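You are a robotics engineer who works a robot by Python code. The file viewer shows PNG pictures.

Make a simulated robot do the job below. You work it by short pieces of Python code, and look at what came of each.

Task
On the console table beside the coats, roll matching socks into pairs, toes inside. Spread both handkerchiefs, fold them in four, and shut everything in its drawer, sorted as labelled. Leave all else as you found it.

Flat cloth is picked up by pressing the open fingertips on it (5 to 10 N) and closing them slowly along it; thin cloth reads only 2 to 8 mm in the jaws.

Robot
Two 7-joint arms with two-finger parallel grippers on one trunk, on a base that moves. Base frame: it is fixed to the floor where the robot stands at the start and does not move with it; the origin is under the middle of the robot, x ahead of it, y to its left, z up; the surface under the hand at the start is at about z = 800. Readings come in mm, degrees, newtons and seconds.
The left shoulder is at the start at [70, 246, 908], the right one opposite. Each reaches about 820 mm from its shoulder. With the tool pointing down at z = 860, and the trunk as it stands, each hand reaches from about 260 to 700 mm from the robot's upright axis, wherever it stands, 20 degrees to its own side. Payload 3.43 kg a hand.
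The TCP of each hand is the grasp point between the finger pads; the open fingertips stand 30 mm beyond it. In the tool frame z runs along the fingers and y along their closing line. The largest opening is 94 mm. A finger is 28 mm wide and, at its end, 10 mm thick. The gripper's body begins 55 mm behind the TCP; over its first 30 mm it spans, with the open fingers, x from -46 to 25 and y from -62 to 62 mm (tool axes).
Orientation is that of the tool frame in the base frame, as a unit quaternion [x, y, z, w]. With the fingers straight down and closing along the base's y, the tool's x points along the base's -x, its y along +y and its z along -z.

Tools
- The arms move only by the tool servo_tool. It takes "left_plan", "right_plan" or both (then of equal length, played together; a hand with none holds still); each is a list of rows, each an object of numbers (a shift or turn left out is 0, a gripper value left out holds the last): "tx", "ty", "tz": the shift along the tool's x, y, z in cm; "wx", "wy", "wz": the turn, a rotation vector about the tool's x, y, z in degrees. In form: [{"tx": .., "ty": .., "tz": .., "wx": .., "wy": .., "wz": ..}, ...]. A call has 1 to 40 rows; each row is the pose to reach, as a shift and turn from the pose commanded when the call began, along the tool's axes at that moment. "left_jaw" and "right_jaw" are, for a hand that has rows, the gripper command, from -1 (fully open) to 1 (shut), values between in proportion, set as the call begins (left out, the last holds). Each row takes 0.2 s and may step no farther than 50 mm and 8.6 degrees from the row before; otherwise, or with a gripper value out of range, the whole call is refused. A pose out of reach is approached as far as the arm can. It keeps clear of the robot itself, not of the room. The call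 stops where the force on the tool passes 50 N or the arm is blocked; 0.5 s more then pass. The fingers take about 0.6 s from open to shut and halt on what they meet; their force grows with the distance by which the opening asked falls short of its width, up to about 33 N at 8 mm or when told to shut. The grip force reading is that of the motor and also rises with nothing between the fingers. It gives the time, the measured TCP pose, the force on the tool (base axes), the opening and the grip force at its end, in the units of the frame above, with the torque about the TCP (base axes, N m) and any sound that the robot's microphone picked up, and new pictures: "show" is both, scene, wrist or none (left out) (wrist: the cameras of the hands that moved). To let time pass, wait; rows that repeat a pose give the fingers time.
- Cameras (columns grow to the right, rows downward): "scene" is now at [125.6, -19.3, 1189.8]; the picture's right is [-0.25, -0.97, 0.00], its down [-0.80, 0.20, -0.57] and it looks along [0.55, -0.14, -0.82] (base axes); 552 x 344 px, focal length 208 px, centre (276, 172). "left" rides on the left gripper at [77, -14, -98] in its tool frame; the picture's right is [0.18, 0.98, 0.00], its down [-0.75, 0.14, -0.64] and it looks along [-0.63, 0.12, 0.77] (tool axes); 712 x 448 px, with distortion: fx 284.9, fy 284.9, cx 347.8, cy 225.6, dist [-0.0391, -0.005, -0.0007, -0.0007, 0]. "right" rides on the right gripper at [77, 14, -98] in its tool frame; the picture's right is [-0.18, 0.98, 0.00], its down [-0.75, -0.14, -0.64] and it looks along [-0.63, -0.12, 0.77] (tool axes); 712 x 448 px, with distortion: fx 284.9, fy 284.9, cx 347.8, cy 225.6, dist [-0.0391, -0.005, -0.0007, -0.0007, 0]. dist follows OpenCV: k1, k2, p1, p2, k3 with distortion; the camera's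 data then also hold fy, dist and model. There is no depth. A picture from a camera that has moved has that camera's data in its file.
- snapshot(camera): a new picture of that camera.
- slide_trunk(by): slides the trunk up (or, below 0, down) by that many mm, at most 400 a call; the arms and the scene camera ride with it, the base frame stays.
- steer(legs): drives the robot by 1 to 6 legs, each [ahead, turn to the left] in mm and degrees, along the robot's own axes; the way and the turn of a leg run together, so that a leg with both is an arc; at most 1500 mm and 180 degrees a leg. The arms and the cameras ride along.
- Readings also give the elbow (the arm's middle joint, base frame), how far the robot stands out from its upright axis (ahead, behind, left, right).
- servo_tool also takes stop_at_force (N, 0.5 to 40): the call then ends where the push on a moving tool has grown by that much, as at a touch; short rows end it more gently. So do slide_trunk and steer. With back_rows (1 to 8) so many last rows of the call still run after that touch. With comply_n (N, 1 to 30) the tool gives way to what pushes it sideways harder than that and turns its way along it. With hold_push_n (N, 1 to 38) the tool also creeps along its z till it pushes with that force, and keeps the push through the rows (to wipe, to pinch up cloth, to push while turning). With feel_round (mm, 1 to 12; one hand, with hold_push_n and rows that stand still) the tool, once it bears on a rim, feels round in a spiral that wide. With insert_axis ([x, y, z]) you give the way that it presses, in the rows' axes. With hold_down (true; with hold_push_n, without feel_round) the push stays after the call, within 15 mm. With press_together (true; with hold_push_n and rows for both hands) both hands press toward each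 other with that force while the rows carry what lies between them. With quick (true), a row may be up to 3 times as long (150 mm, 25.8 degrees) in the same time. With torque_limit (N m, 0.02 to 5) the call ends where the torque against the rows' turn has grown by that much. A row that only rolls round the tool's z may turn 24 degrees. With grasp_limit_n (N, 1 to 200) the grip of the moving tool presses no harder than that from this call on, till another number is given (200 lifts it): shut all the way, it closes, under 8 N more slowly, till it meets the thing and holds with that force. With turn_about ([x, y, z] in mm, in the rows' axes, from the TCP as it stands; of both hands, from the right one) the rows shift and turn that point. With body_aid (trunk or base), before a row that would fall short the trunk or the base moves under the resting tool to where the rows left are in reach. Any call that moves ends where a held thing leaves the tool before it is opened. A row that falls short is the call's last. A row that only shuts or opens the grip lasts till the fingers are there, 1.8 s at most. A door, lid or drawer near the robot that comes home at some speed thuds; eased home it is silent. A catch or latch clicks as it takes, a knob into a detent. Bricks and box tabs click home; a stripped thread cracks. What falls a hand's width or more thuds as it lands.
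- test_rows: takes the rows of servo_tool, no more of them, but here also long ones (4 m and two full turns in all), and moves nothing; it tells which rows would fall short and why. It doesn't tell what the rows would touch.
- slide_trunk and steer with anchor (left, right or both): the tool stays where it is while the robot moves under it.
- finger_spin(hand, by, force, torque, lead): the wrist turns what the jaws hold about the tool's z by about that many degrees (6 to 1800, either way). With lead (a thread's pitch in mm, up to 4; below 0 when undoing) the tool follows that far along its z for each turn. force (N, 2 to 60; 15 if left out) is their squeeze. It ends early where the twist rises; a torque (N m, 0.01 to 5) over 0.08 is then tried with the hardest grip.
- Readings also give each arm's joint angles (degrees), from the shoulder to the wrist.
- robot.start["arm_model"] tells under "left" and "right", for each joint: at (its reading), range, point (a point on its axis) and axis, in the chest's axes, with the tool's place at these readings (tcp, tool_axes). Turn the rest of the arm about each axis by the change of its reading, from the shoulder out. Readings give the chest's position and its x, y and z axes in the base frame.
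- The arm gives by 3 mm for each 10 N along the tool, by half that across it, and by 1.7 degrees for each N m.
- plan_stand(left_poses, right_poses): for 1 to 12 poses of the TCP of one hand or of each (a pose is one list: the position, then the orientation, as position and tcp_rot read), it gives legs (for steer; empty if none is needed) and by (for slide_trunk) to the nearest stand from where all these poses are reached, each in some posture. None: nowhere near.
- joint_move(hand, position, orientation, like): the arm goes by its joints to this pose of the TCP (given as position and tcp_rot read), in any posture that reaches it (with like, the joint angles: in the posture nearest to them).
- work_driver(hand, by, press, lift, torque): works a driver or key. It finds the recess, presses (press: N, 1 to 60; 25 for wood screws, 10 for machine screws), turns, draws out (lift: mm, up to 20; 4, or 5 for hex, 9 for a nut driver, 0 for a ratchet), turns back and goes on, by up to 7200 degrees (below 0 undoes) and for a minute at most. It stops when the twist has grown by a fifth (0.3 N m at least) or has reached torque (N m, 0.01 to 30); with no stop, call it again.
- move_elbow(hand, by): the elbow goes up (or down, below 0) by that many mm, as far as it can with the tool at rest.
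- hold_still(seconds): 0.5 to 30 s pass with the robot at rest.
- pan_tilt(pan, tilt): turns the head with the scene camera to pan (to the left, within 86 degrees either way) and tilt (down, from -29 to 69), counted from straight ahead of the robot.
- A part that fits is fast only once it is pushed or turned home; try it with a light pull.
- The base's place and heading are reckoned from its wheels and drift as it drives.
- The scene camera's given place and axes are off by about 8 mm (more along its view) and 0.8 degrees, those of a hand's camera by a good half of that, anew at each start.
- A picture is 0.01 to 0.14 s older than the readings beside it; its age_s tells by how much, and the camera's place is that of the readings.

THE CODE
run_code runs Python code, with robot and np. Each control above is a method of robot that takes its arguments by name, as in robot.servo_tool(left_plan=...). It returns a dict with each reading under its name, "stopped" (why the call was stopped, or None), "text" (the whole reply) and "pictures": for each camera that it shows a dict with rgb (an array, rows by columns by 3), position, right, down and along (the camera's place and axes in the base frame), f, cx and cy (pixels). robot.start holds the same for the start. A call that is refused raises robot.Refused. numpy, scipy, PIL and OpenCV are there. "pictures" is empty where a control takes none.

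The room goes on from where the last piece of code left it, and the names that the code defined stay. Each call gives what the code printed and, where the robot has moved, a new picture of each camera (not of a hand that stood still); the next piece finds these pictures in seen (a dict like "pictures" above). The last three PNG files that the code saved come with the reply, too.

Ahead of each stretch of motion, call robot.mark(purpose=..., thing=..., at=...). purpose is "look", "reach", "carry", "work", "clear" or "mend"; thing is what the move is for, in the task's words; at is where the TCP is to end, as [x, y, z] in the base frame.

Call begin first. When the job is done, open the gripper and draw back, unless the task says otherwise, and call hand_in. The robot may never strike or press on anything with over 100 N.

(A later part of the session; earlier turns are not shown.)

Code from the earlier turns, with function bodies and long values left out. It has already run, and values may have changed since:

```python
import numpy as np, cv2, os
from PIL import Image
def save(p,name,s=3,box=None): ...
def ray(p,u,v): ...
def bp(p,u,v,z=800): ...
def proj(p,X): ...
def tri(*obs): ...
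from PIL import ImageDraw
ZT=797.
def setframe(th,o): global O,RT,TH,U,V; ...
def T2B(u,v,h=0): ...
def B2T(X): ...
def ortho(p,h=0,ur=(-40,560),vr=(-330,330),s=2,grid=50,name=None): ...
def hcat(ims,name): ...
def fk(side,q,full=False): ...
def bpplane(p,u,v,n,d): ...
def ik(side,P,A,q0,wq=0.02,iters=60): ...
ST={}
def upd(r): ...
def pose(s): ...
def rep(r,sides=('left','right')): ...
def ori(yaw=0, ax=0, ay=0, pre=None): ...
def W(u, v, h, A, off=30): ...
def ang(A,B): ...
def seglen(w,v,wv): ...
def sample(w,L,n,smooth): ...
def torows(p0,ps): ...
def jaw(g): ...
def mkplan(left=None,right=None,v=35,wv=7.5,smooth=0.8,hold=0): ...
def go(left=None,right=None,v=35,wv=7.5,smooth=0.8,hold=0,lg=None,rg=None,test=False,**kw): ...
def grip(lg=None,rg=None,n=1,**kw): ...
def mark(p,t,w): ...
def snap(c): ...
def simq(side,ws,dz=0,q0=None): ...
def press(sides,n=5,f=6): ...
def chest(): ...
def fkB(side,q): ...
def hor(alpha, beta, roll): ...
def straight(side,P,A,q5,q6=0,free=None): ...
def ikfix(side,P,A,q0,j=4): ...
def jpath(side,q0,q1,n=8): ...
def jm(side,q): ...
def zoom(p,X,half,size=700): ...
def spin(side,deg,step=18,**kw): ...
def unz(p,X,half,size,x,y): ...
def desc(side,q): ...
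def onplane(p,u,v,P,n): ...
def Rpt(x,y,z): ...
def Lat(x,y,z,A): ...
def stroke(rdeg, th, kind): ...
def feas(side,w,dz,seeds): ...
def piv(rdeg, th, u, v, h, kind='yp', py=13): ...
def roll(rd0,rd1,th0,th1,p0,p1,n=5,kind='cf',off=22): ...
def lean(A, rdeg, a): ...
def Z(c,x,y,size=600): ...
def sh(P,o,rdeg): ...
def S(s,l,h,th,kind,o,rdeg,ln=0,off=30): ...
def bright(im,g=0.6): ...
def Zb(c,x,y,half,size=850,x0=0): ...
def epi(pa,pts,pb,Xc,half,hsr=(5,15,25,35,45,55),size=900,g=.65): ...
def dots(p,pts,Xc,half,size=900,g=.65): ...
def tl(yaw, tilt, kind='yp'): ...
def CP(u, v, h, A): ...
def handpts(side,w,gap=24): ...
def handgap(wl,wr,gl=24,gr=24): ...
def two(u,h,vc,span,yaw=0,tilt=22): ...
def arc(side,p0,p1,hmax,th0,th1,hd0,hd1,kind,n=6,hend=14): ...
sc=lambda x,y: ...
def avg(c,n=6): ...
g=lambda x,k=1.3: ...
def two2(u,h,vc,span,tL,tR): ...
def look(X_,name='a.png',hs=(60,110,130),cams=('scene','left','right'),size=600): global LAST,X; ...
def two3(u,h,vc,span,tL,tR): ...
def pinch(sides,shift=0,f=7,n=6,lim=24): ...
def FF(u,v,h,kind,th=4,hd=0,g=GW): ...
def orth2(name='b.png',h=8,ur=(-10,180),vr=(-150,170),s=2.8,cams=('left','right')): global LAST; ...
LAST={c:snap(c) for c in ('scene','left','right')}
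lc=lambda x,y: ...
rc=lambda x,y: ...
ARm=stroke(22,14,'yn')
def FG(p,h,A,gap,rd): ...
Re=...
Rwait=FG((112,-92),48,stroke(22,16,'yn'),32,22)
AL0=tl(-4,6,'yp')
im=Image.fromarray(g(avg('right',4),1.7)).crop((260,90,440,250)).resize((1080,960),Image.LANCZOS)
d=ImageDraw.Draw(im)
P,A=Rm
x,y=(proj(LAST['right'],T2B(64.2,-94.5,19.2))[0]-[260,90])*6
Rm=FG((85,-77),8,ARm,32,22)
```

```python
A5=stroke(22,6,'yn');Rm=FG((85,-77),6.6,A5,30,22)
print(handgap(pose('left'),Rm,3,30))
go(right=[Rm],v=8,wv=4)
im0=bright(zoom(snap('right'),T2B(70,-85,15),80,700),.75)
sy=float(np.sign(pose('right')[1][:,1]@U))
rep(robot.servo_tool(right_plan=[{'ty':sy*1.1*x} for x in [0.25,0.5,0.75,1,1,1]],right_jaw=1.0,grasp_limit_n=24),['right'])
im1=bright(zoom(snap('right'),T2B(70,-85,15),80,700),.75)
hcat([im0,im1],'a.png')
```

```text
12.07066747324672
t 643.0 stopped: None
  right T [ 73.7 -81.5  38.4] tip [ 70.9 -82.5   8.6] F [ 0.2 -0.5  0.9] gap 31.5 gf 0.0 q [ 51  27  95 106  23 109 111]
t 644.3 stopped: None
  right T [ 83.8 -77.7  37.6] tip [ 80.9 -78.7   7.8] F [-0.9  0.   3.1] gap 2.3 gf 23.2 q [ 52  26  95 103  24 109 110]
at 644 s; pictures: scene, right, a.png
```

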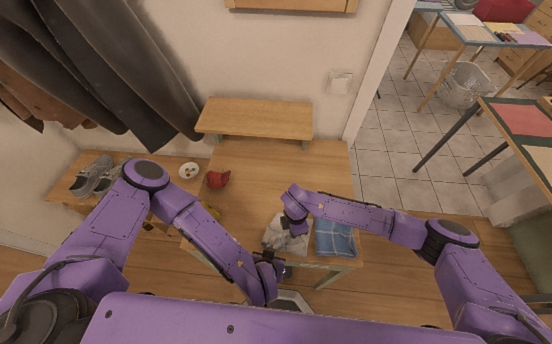

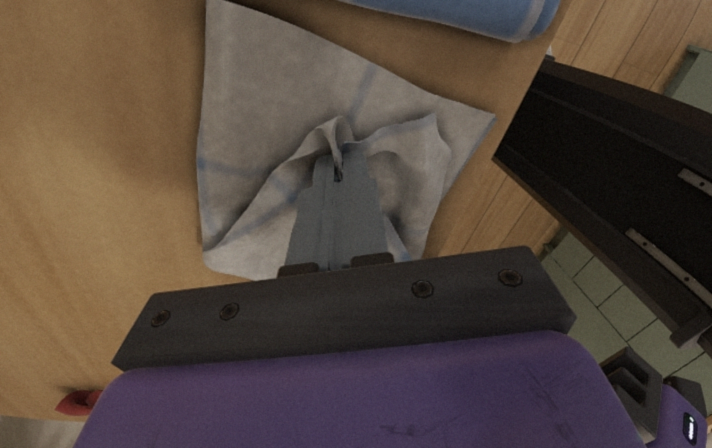

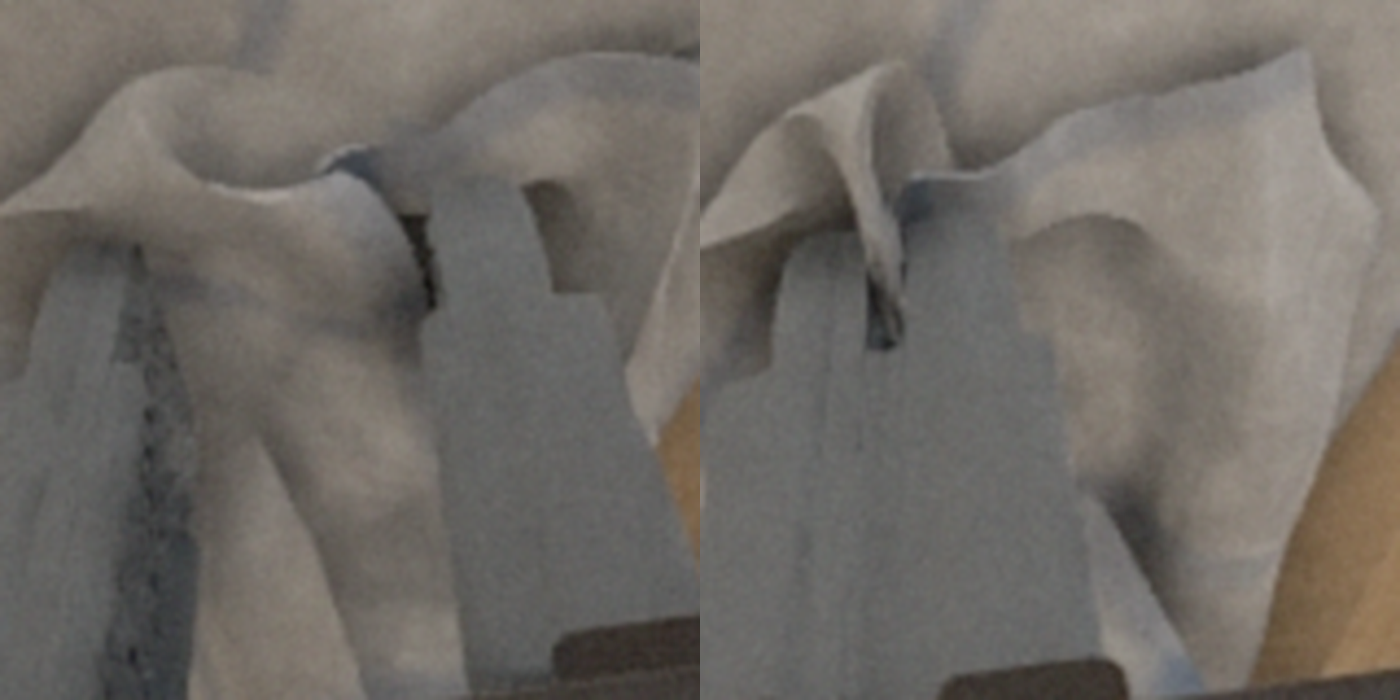

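```python
Rw=[W(88,-80,22,stroke(28,6,'yn')),W(120,-92,32,stroke(56,4,'yn'))]
Lw=[CP(-6,-16,26,tl(-8,30,'yp')),CP(6,-60,32,tl(-4,28,'yp'))]
print([handgap(a,b,3,3) for a,b in zip(Lw,Rw)])
mark('work','white handkerchief (second fold)',Re)
go(left=Lw,right=Rw,v=15,wv=7)
look(T2B(85,-70,15),hs=(36,150,150))
```

```text
[np.float64(25.198947408024598), np.float64(36.81366610486265)]
t 646.4 stopped: None
  left T [  3.2 -59.6  63.1] tip [ 17.3 -60.6  36.7] F [-0.4 -0.4  0.1] gap 1.6 gf 20.1 q [  72   12   62  124 -113 -109  156]
  right T [121.4 -90.1  61.2] tip [120.2 -92.   31.3] F [ 0.5 -0.4 -1.4] gap 2.3 gf 20.1 q [ 62  26  89 102  31 105  78]
at 646 s; pictures: scene, right, left, a.png
```

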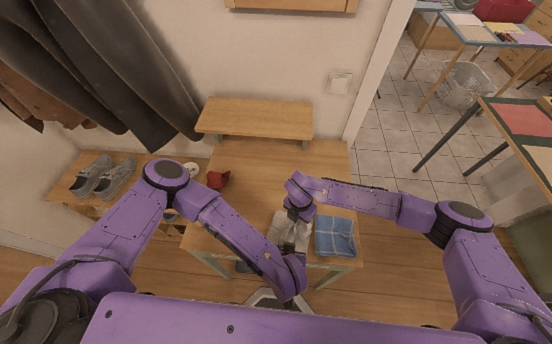

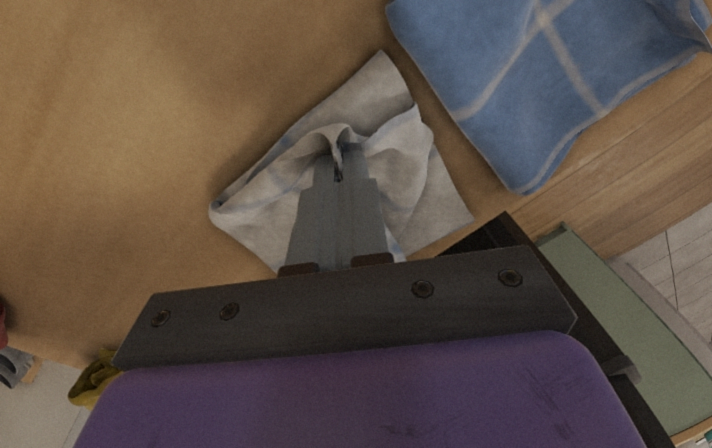

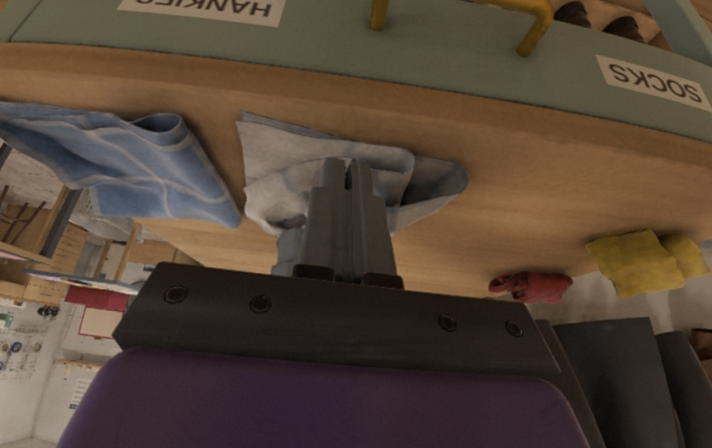

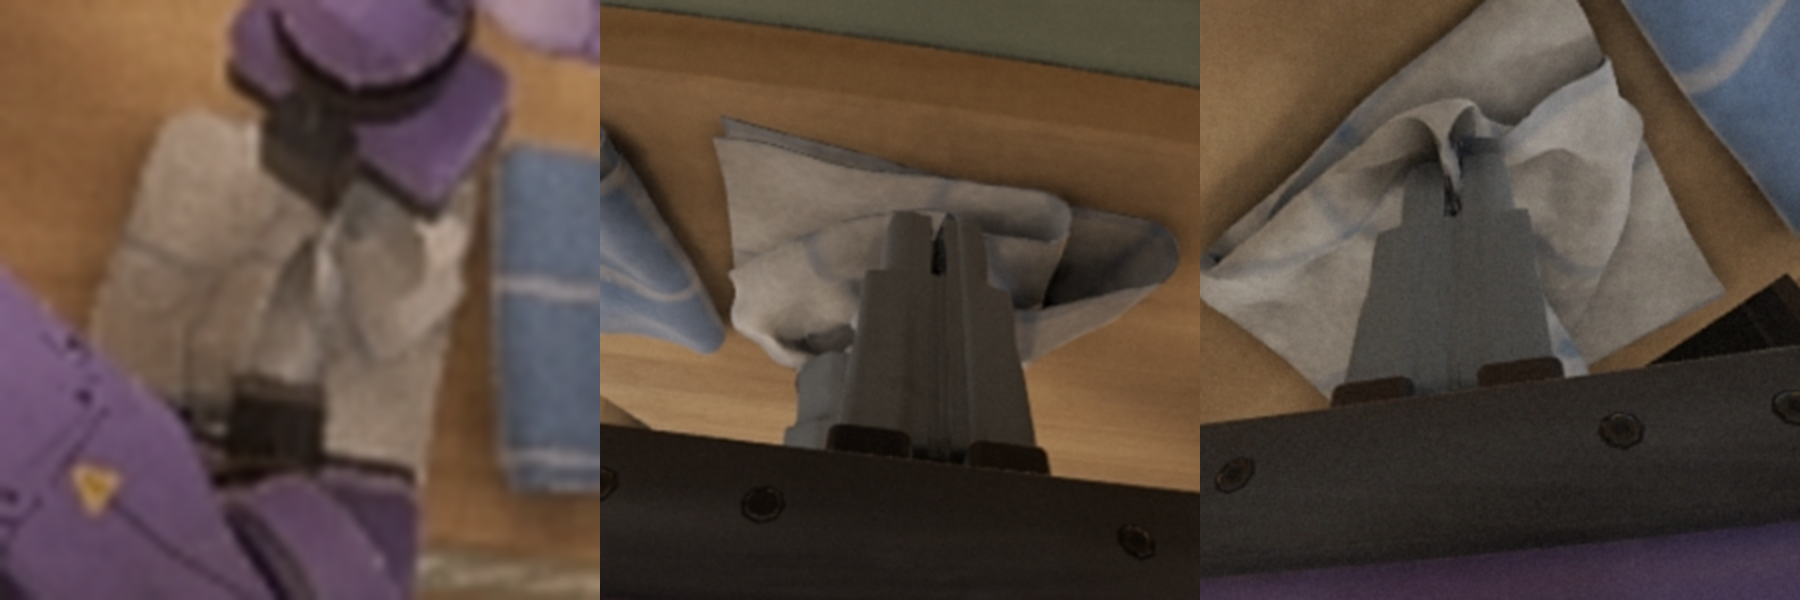

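```python
Rw=[W(140,-100,28,stroke(66,0,'yn')),W(151,-106,15,stroke(72,-4,'yn'))]
Lw=[CP(22,-66,34,tl(-4,27,'yp')),CP(33,-70,36,tl(-4,26,'yp'))]
go(left=Lw,right=Rw,v=14,wv=7)
grip(rg=18)
Rw=[W(152,-114,24,stroke(72,-6,'yn')),W(146,-125,52,stroke(60,-6,'yn')),W(128,-135,66,stroke(35,0,'yn'))]
mark('mend','white handkerchief (inner corner)',Rw[-1])
go(right=Rw,v=20,wv=8,rg=30)
look(T2B(100,-90,15),hs=(36,150,150))
```

```text
t 647.9 stopped: None
  left T [ 30.7 -70.1  67.1] tip [ 43.8 -71.   40.2] F [-0.3  0.3  0.1] gap 1.6 gf 20.7 q [  73   12   65  120 -111 -104  149]
  right T [ 150.3 -108.    44.6] tip [ 150.9 -106.    14.7] F [-0.3 -0.2  0.7] gap 2.3 gf 19.5 q [ 60  32  91 101  35  91  62]
t 653.1 stopped: None
  right T [ 150.4 -108.1   44.4] tip [ 151.  -106.1   14.5] F [-0.1 -0.   0.9] gap 18.4 gf 0.1 q [ 60  32  91 101  35  91  62]
t 655.0 stopped: None
  right T [ 127.8 -134.8   96. ] tip [ 127.9 -134.8   66. ] F [ 0.1 -0.2 -0.2] gap 30.2 gf 0.1 q [ 60  38  97 112  30 106  94]
at 655 s; pictures: scene, right, left, a.png
```

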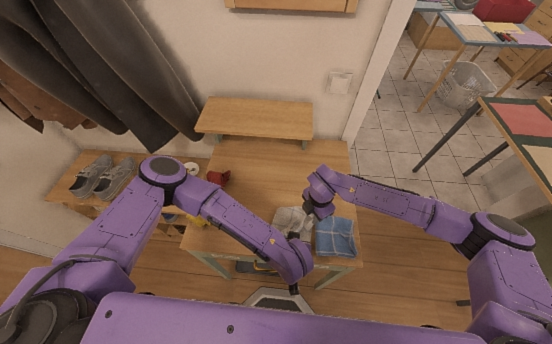

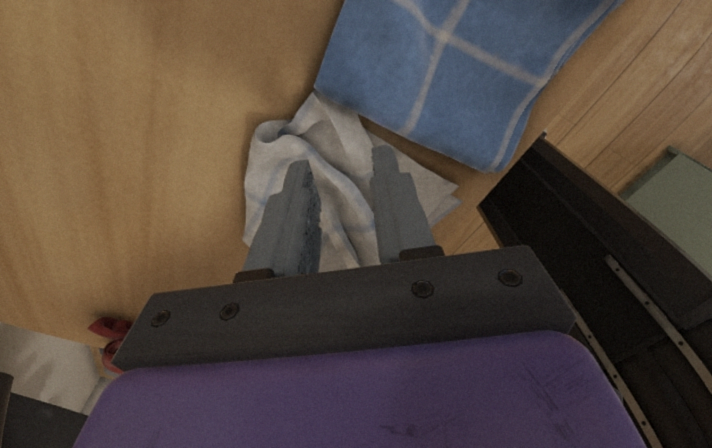

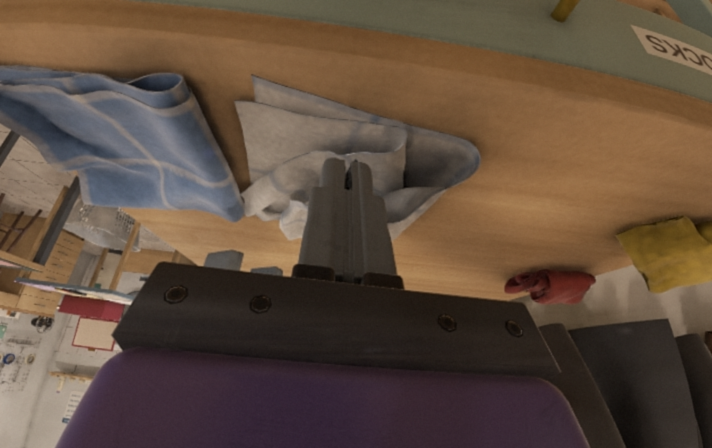

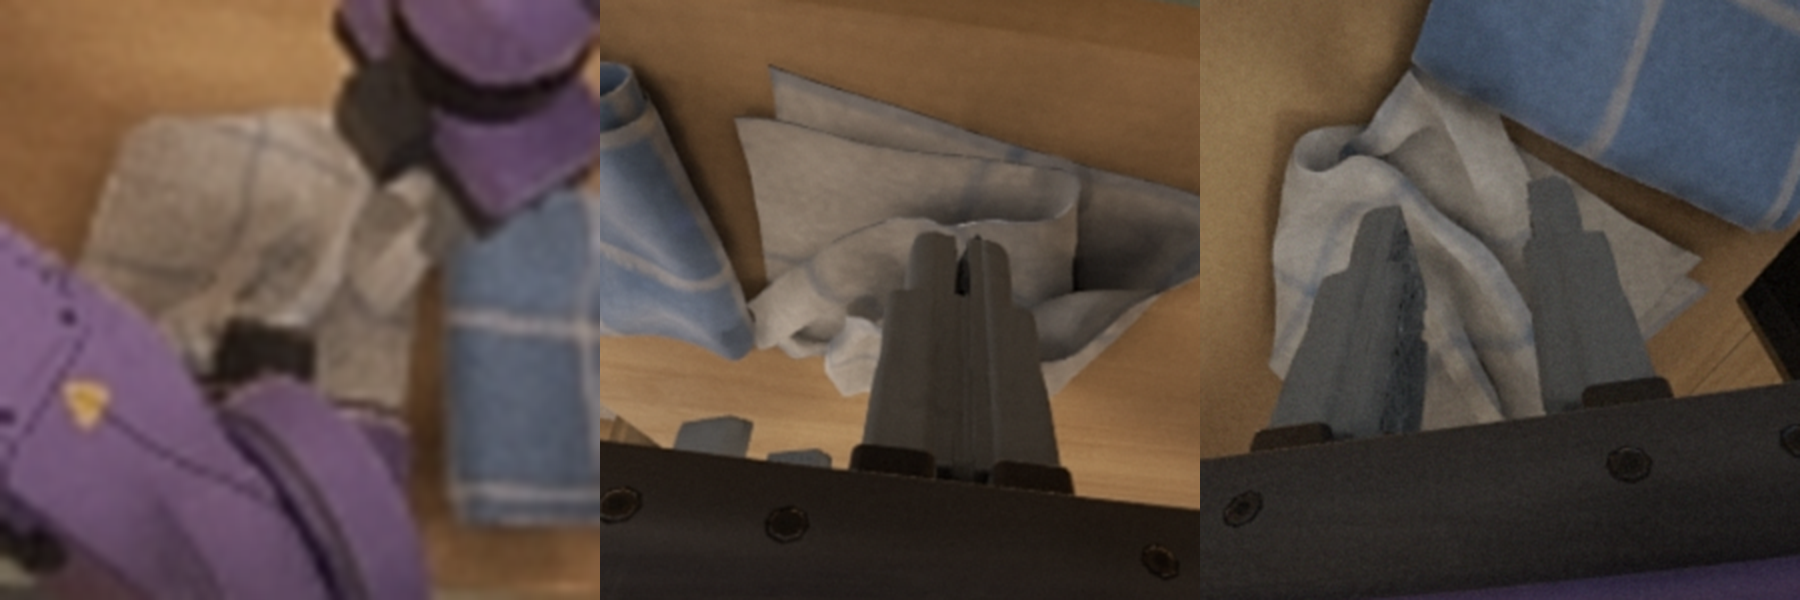

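```python
for a in [(755,345),(750,305)]:
    Xp,e=tri(Z('left',*a),Z('right',1412,70));print(B2T(Xp),e)
Image.fromarray(g(avg('right',4),1.7)).crop((240,70,420,220)).resize((1260,1050),Image.LANCZOS).save('a.png')
Image.fromarray(g(avg('left',4),1.6)).crop((200,130,340,260)).resize((980,910),Image.LANCZOS).rotate(180).save('b.png')
```

```text
[ 160.4 -155.9   13.2] [1.3473274334560852, 1.3473274334559642]
[ 157.9 -156.4   -3.1] [6.824265705623445, 6.824265705623377]
at 655 s; pictures: a.png, b.png
```

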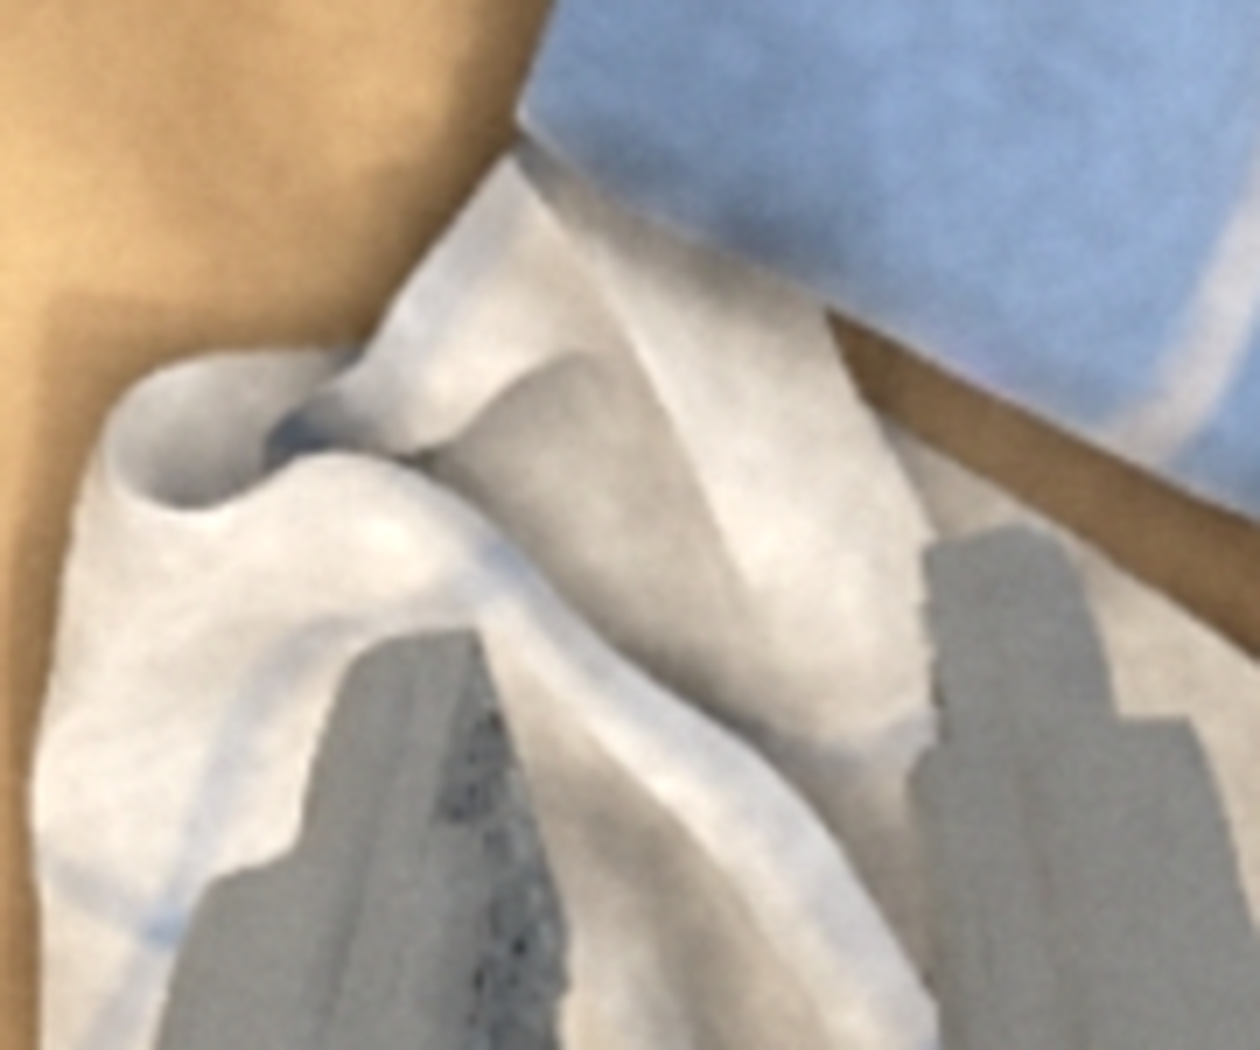

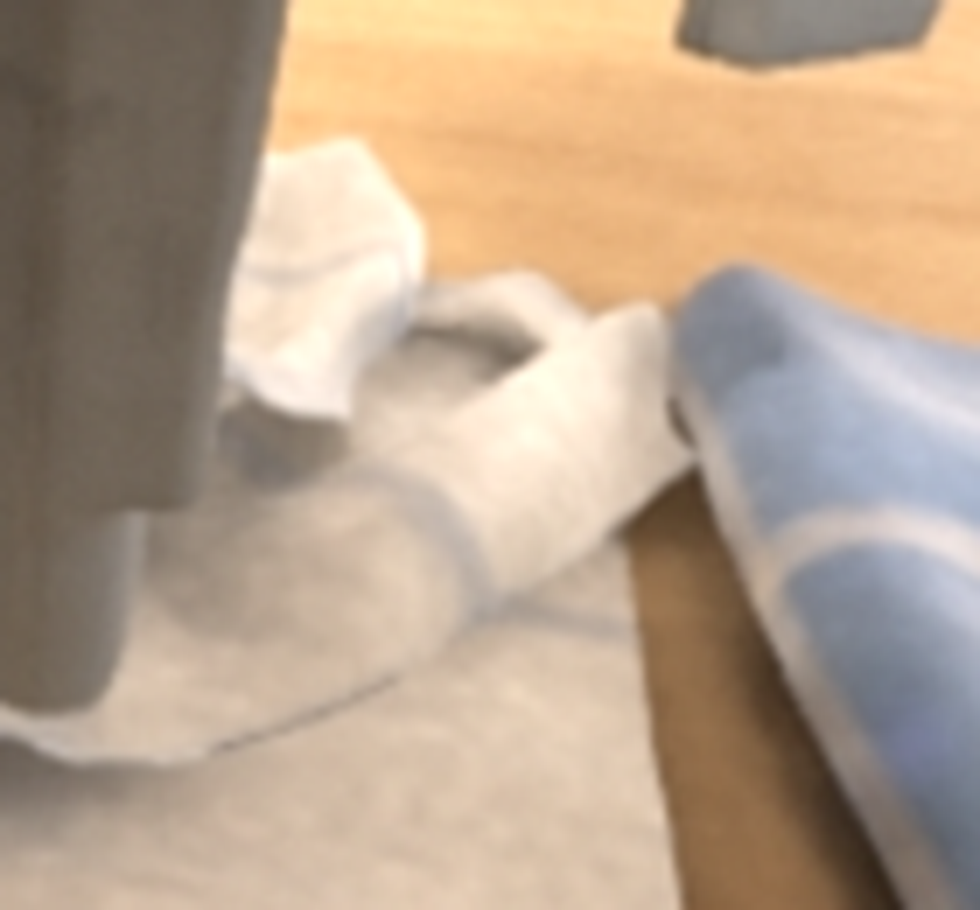

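```python
AR=tl(0,0,'yn')
Lw=[CP(36,-25,66,tl(-12,24,'yp')),CP(36,45,68,tl(-26,20,'yp')),CP(32,108,34,tl(-36,14,'yp'))]
Rw=[W(122,-138,70,stroke(45,0,'yn')),W(85,-128,66,stroke(68,0,'yn')),W(20,-102,42,AR)]
simq('left',Lw);simq('right',Rw);print([handgap(a,b,3,36) for a,b in zip(Lw,Rw)])
r=go(left=Lw,right=Rw,test=True)
if 'every row' in r['text']:
    mark('mend','white handkerchief (open the fold again)',Lw[-1])
    go(left=Lw,right=Rw,v=24,wv=8,rg=36)
    orth2(cams=('scene','right'),s=2.6,vr=(-180,160),ur=(-20,200),h=5)
```

```text
left [  79   25   65  131 -112  -97  135] err 0 0 elbow [ 58.2 297.3 367.5] wrist [-40.4  -8.8 271. ]
left [  84   45   60  139 -118  -80  105] err 0 0 elbow [ 13.6 385.5 395.3] wrist [-21.3  72.9 277.9]
left [  86   57   53  137 -118  -68   78] err 0 0 elbow [-30.7 429.7 402.5] wrist [ -1.5 132.3 249.4]
right [ 62  39  95 113  32 105  86] err 0 0 elbow [   3.9 -450.9  319.5] wrist [ 122.1 -138.   290. ]
right [ 64  39  90 119  32 103  71] err 0 0 elbow [   6.3 -452.   325.9] wrist [  85. -128.  286.]
right [ 64  35  81 125  27 101  62] err 0 0 elbow [  13.7 -433.5  315.4] wrist [  20. -102.  262.]
[np.float64(45.21891245118171), np.float64(45.93925906244315), np.float64(76.75501704306014)]
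9 rows: every row is in reach
t 657.6 stopped: None
  left T [ 36.2 105.3  65.7] tip [ 42.  101.1  36.6] F [-0.2 -0.5 -0.3] gap 1.6 gf 20.4 q [  86   57   53  137 -118  -68   78]
  right T [  20.1 -102.    72.7] tip [  20.2 -102.    42.7] F [ 0.4 -0.2 -0.5] gap 36.4 gf 0.0 q [ 64  35  80 125  28 100  63]
at 658 s; pictures: scene, right, left, b.png
```

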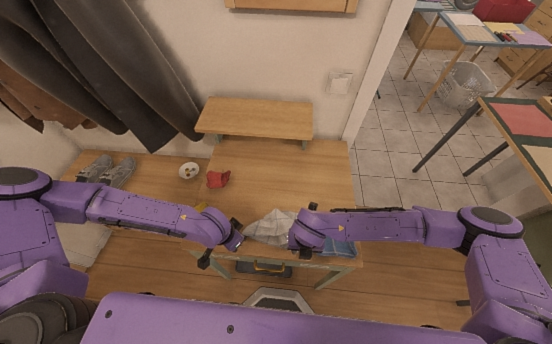

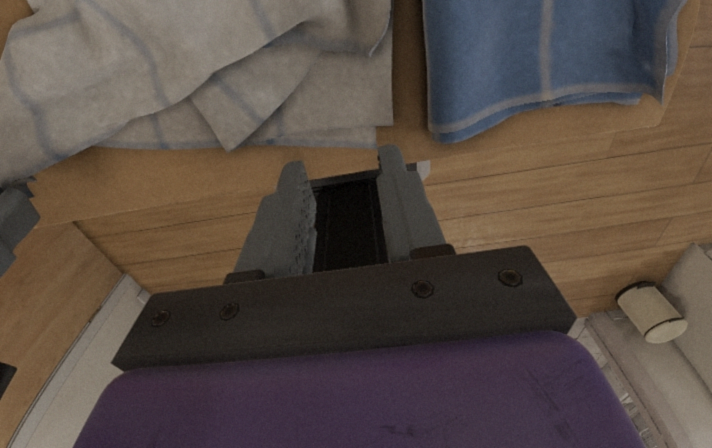

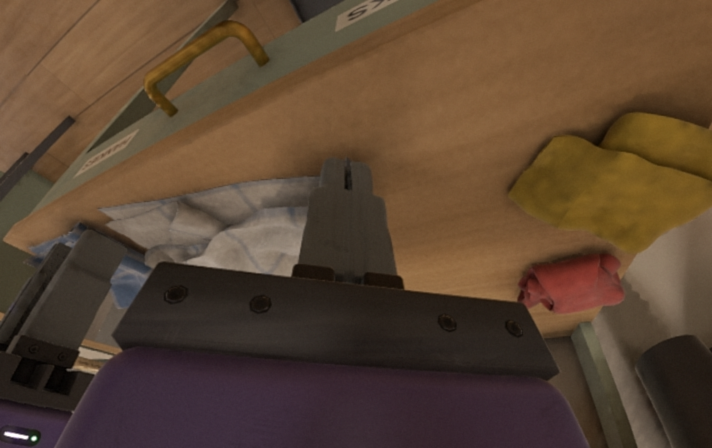

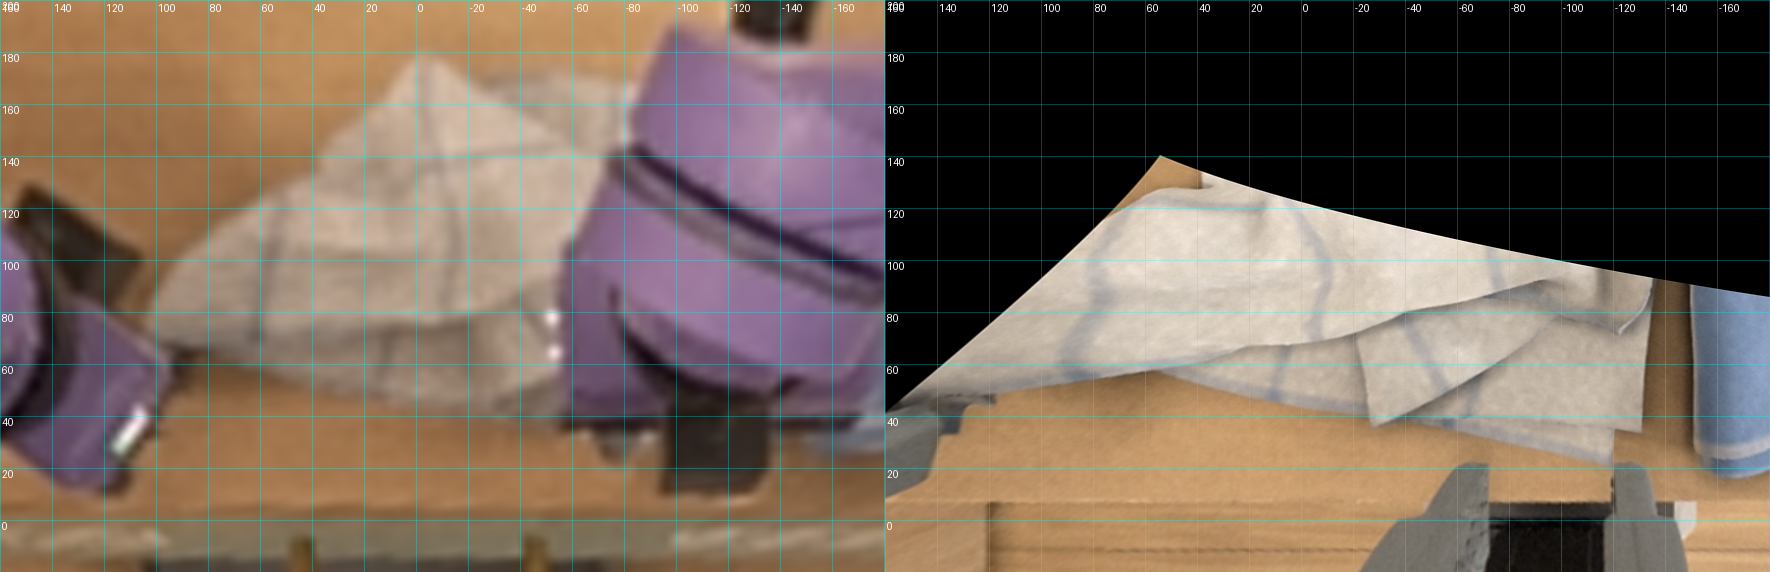

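```python
p0=LAST['right']
go(right=[W(88,-118,52,AR)],v=25)
look(T2B(90,-115,15),hs=(36,100,120))
Image.fromarray(g(avg('right',4),1.7)).crop((200,20,460,250)).resize((1300,1150),Image.LANCZOS).save('b.png')
Image.fromarray(p0['rgb']).crop((200,0,460,170)).resize((1300,850),Image.LANCZOS).save('c.png')
```

```text
t 659.2 stopped: None
  right T [  88.1 -118.    81.4] tip [  88.1 -118.    51.4] F [-0.   0.1  0.3] gap 36.4 gf 0.1 q [ 67  36  85 116  35  98  52]
at 659 s; pictures: scene, right, a.png, b.png, c.png
```

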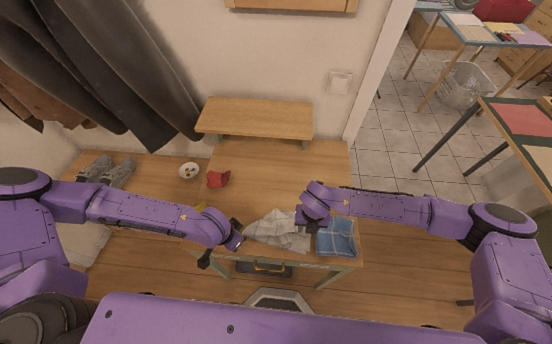

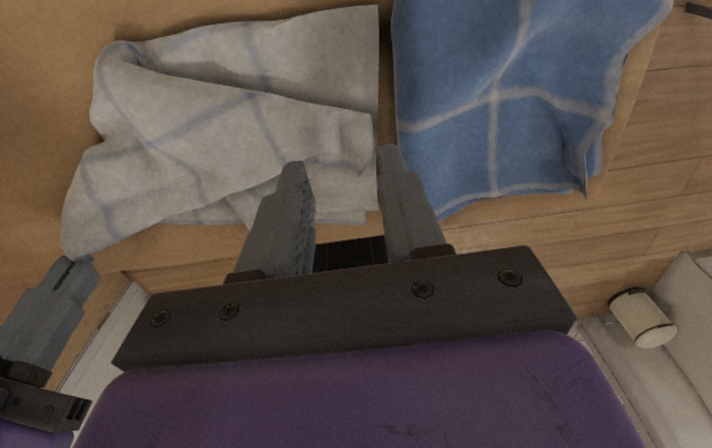

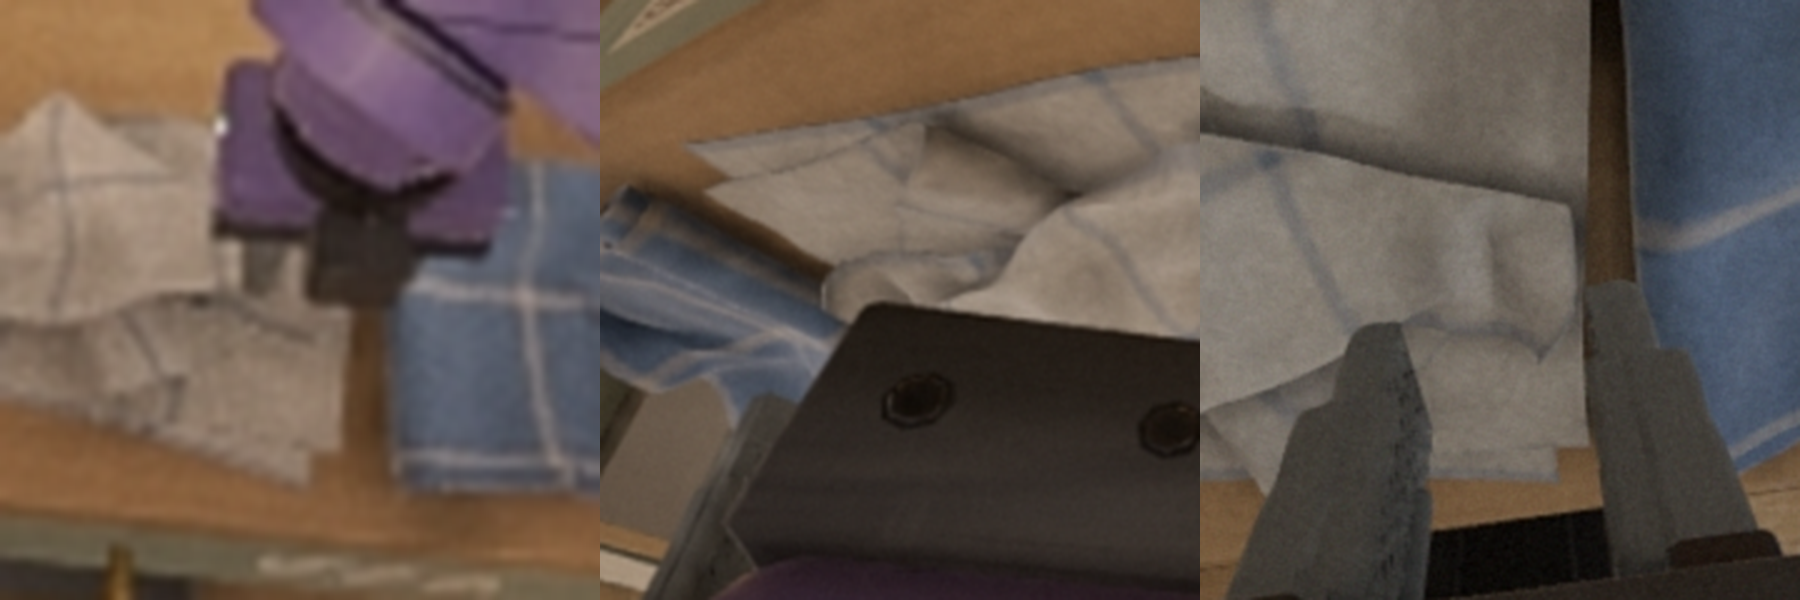

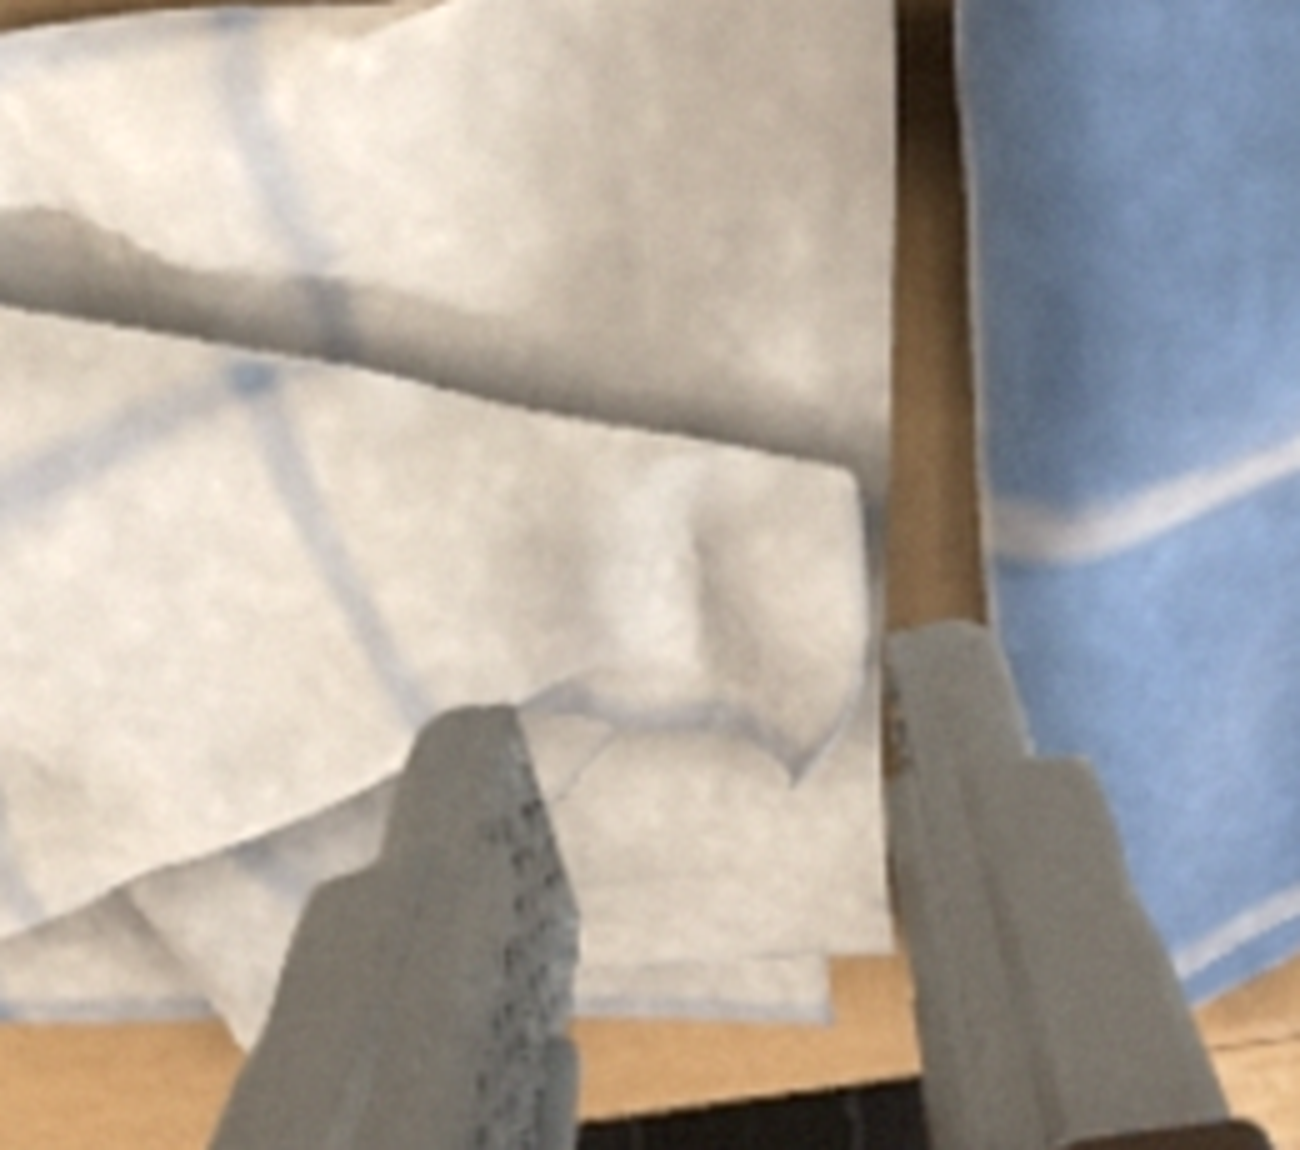

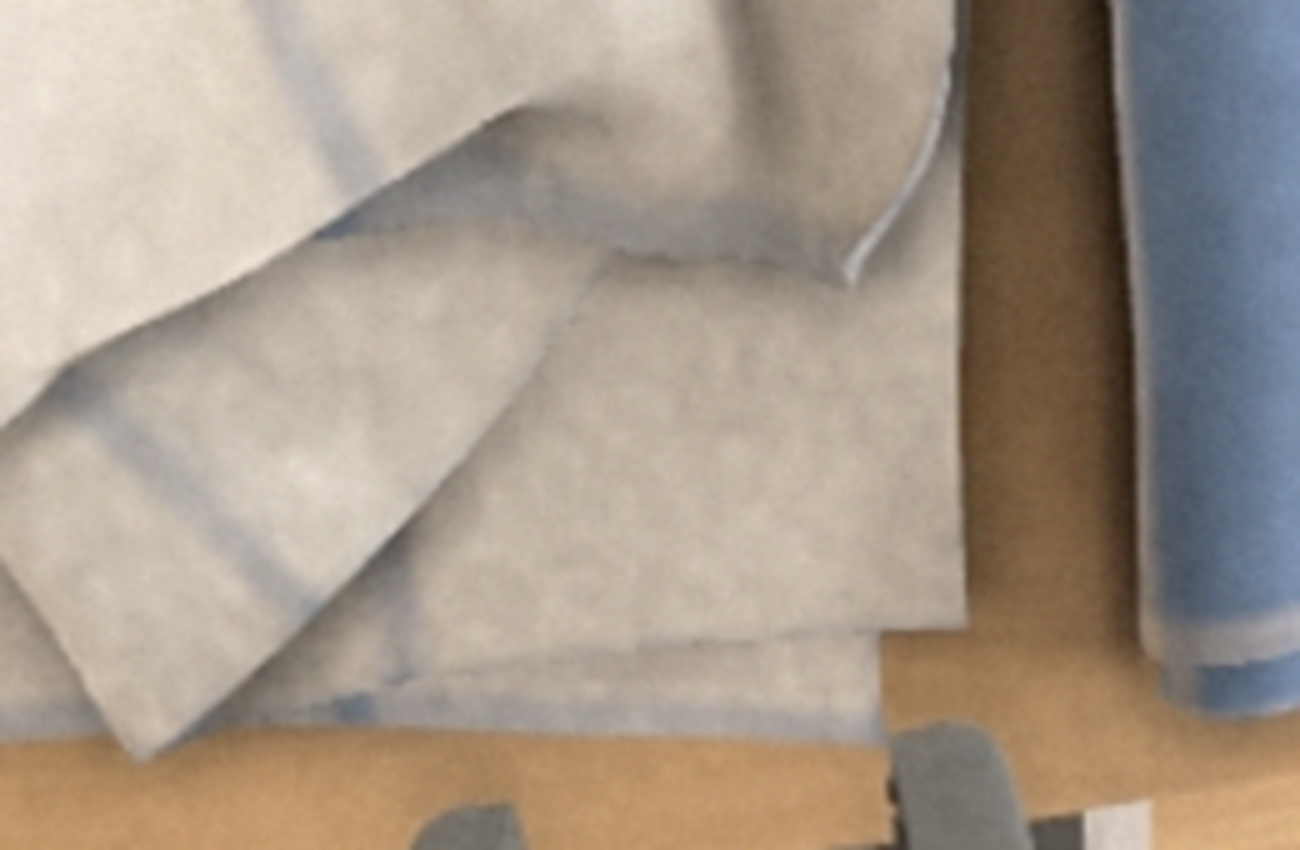

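```python
p1=LAST['right']
b=lambda x,y:(p1,200+x/5,20+y/5);c=lambda x,y:(p0,200+x/5,y/5)
for n,obs in dict(corner=[b(795,785),c(850,283)],hem=[b(725,728),c(740,255)],h2=[b(612,728),c(610,255)],side=[b(868,650),c(950,70)],nr=[b(893,950),c(965,628)]).items():
    Xp,e=tri(*obs);print(n,B2T(Xp),np.round(e,1))
print(B2T(tri(Z('left',822,295),b(795,785))[0]),tri(Z('left',822,295),b(795,785))[1])
print([B2T(bp(*b(850,470),z=ZT+h)) for h in (8,15)])
```

```text
corner [  73.7 -122.    18.8] [0.1 0.1]
hem [  75.7 -112.5    3.9] [0.7 0.7]
h2 [ 78.4 -98.4   4.1] [0.4 0.4]
side [  88.3 -133.5   14.4] [0.2 0.2]
nr [  32.  -131.1    1.5] [0.1 0.1]
[  72.3 -123.1   20.2] [2.1323098187251706, 2.1323098187251026]
[array([ 108.3, -134.6,    8. ]), array([ 110.7, -134.5,   15. ])]
at 659 s; pictures: none, as the robot has not moved
```

```python
ARc=stroke(76,0,'yn')
mark('mend','white handkerchief (second corner)',W(80,-122,7.5,ARc))
go(right=[W(81,-122,28,ARc),W(80,-122,7.4,ARc)],v=16,rg=26)
im0=bright(zoom(snap('right'),T2B(82,-122,12),80,700),.75)
grip(rg=0,n=3,grasp_limit_n=24)
im1=bright(zoom(snap('right'),T2B(82,-122,12),80,700),.75)
hcat([im0,im1],'a.png')
```

```text
t 660.7 stopped: None
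  right T [  79.5 -121.8   37.6] tip [  79.4 -121.8    7.6] F [0.4 0.  0.1] gap 26.1 gf 0.1 q [ 60  36  85 113  30  95  66]
t 662.5 stopped: None
  right T [  79.6 -121.8   37.3] tip [  79.6 -121.8    7.3] F [ 0.2  0.5 -0.1] gap 1.8 gf 19.6 q [ 60  36  85 113  30  95  66]
at 663 s; pictures: scene, right, a.png
```

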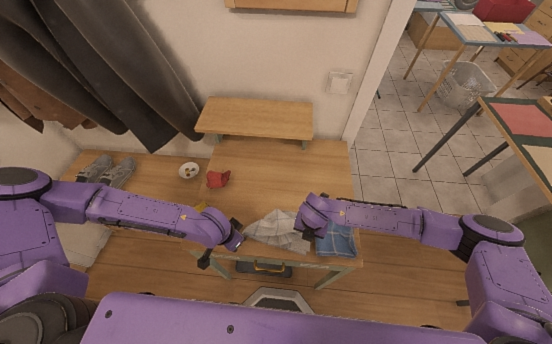

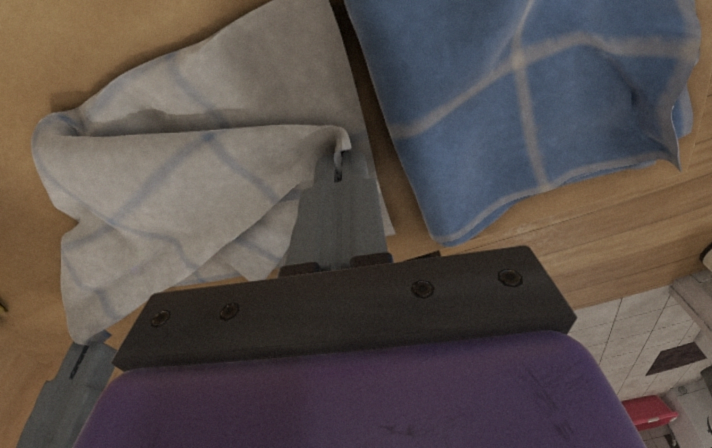

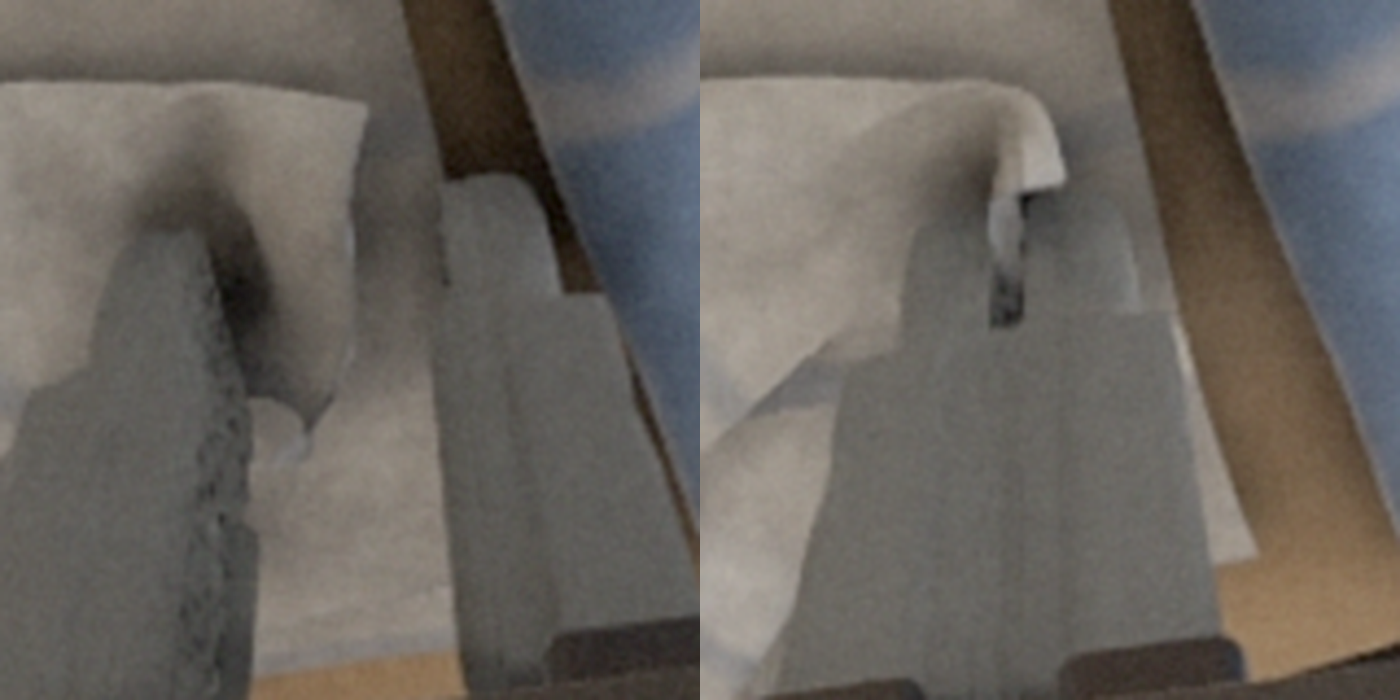

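```python
def two4(u,h,vc,span,tL,tR,yL=-25,yR=-5):
    return W(u,vc+span/2,h,tl(yL,tL,'yp')),W(u+6,vc-span/2,h,tl(yR,tR,'yn'))
P=[two4(68,62,-2,228,8,0,-32,-12),two4(115,160,10,232,0,0,-26,-6),two4(195,250,13,235,-6,-4,-22,-2),two4(255,305,13,237,-8,-6,-20,0)]
simq('left',[p[0] for p in P]);simq('right',[p[1] for p in P])
mark('mend','white handkerchief: open it out again',P[-1][0])
go([p[0] for p in P],[p[1] for p in P],v=30,wv=8)
look(T2B(260,14,200),hs=(70,220,220))
```

```text
left [ 93  55  56 134 -99 -72  74] err 0 0 elbow [-21.6 424.3 425. ] wrist [ 42.  128.3 279.9]
left [108  54  62 126 -64 -87  70] err 0 0 elbow [-19.4 417.8 478. ] wrist [114.9 126.  380.1]
left [ 115   43   66  104  -38 -102   65] err 0 0 elbow [  5.4 378.4 519.3] wrist [216.2 121.9 468.9]
left [ 117   33   67   83  -26 -113   62] err 0 0 elbow [ 26.5 336.3 538.1] wrist [283.7 121.  522.9]
right [ 66  37  87 120  33 102  65] err 0 0 elbow [  13.8 -443.1  328.4] wrist [  74. -116.  282.]
right [ 78  34  93 116  44 110  51] err 0 0 elbow [  38.3 -431.5  381.7] wrist [ 121. -106.  380.]
right [ 91  27  95  95  55 119  29] err 0 0 elbow [  58.3 -399.9  438.9] wrist [ 216.3 -105.1  469.5]
right [ 99  19  92  73  58 125  11] err 0 0 elbow [  67.6 -358.5  479.2] wrist [ 283.9 -105.5  523.8]
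t 665.9 stopped: None
  left T [259.  128.4 334.7] tip [255.  129.9 305. ] F [-0.6 -2.2 -0.2] gap 1.6 gf 20.3 q [ 116   33   67   83  -26 -114   62]
  right T [ 263.8 -105.6  335.8] tip [ 260.8 -105.3  306. ] F [ 1.1  1.9 -0.8] gap 1.8 gf 19.7 q [100  19  92  74  59 125  12]
at 668 s; pictures: scene, right, left, a.png
```

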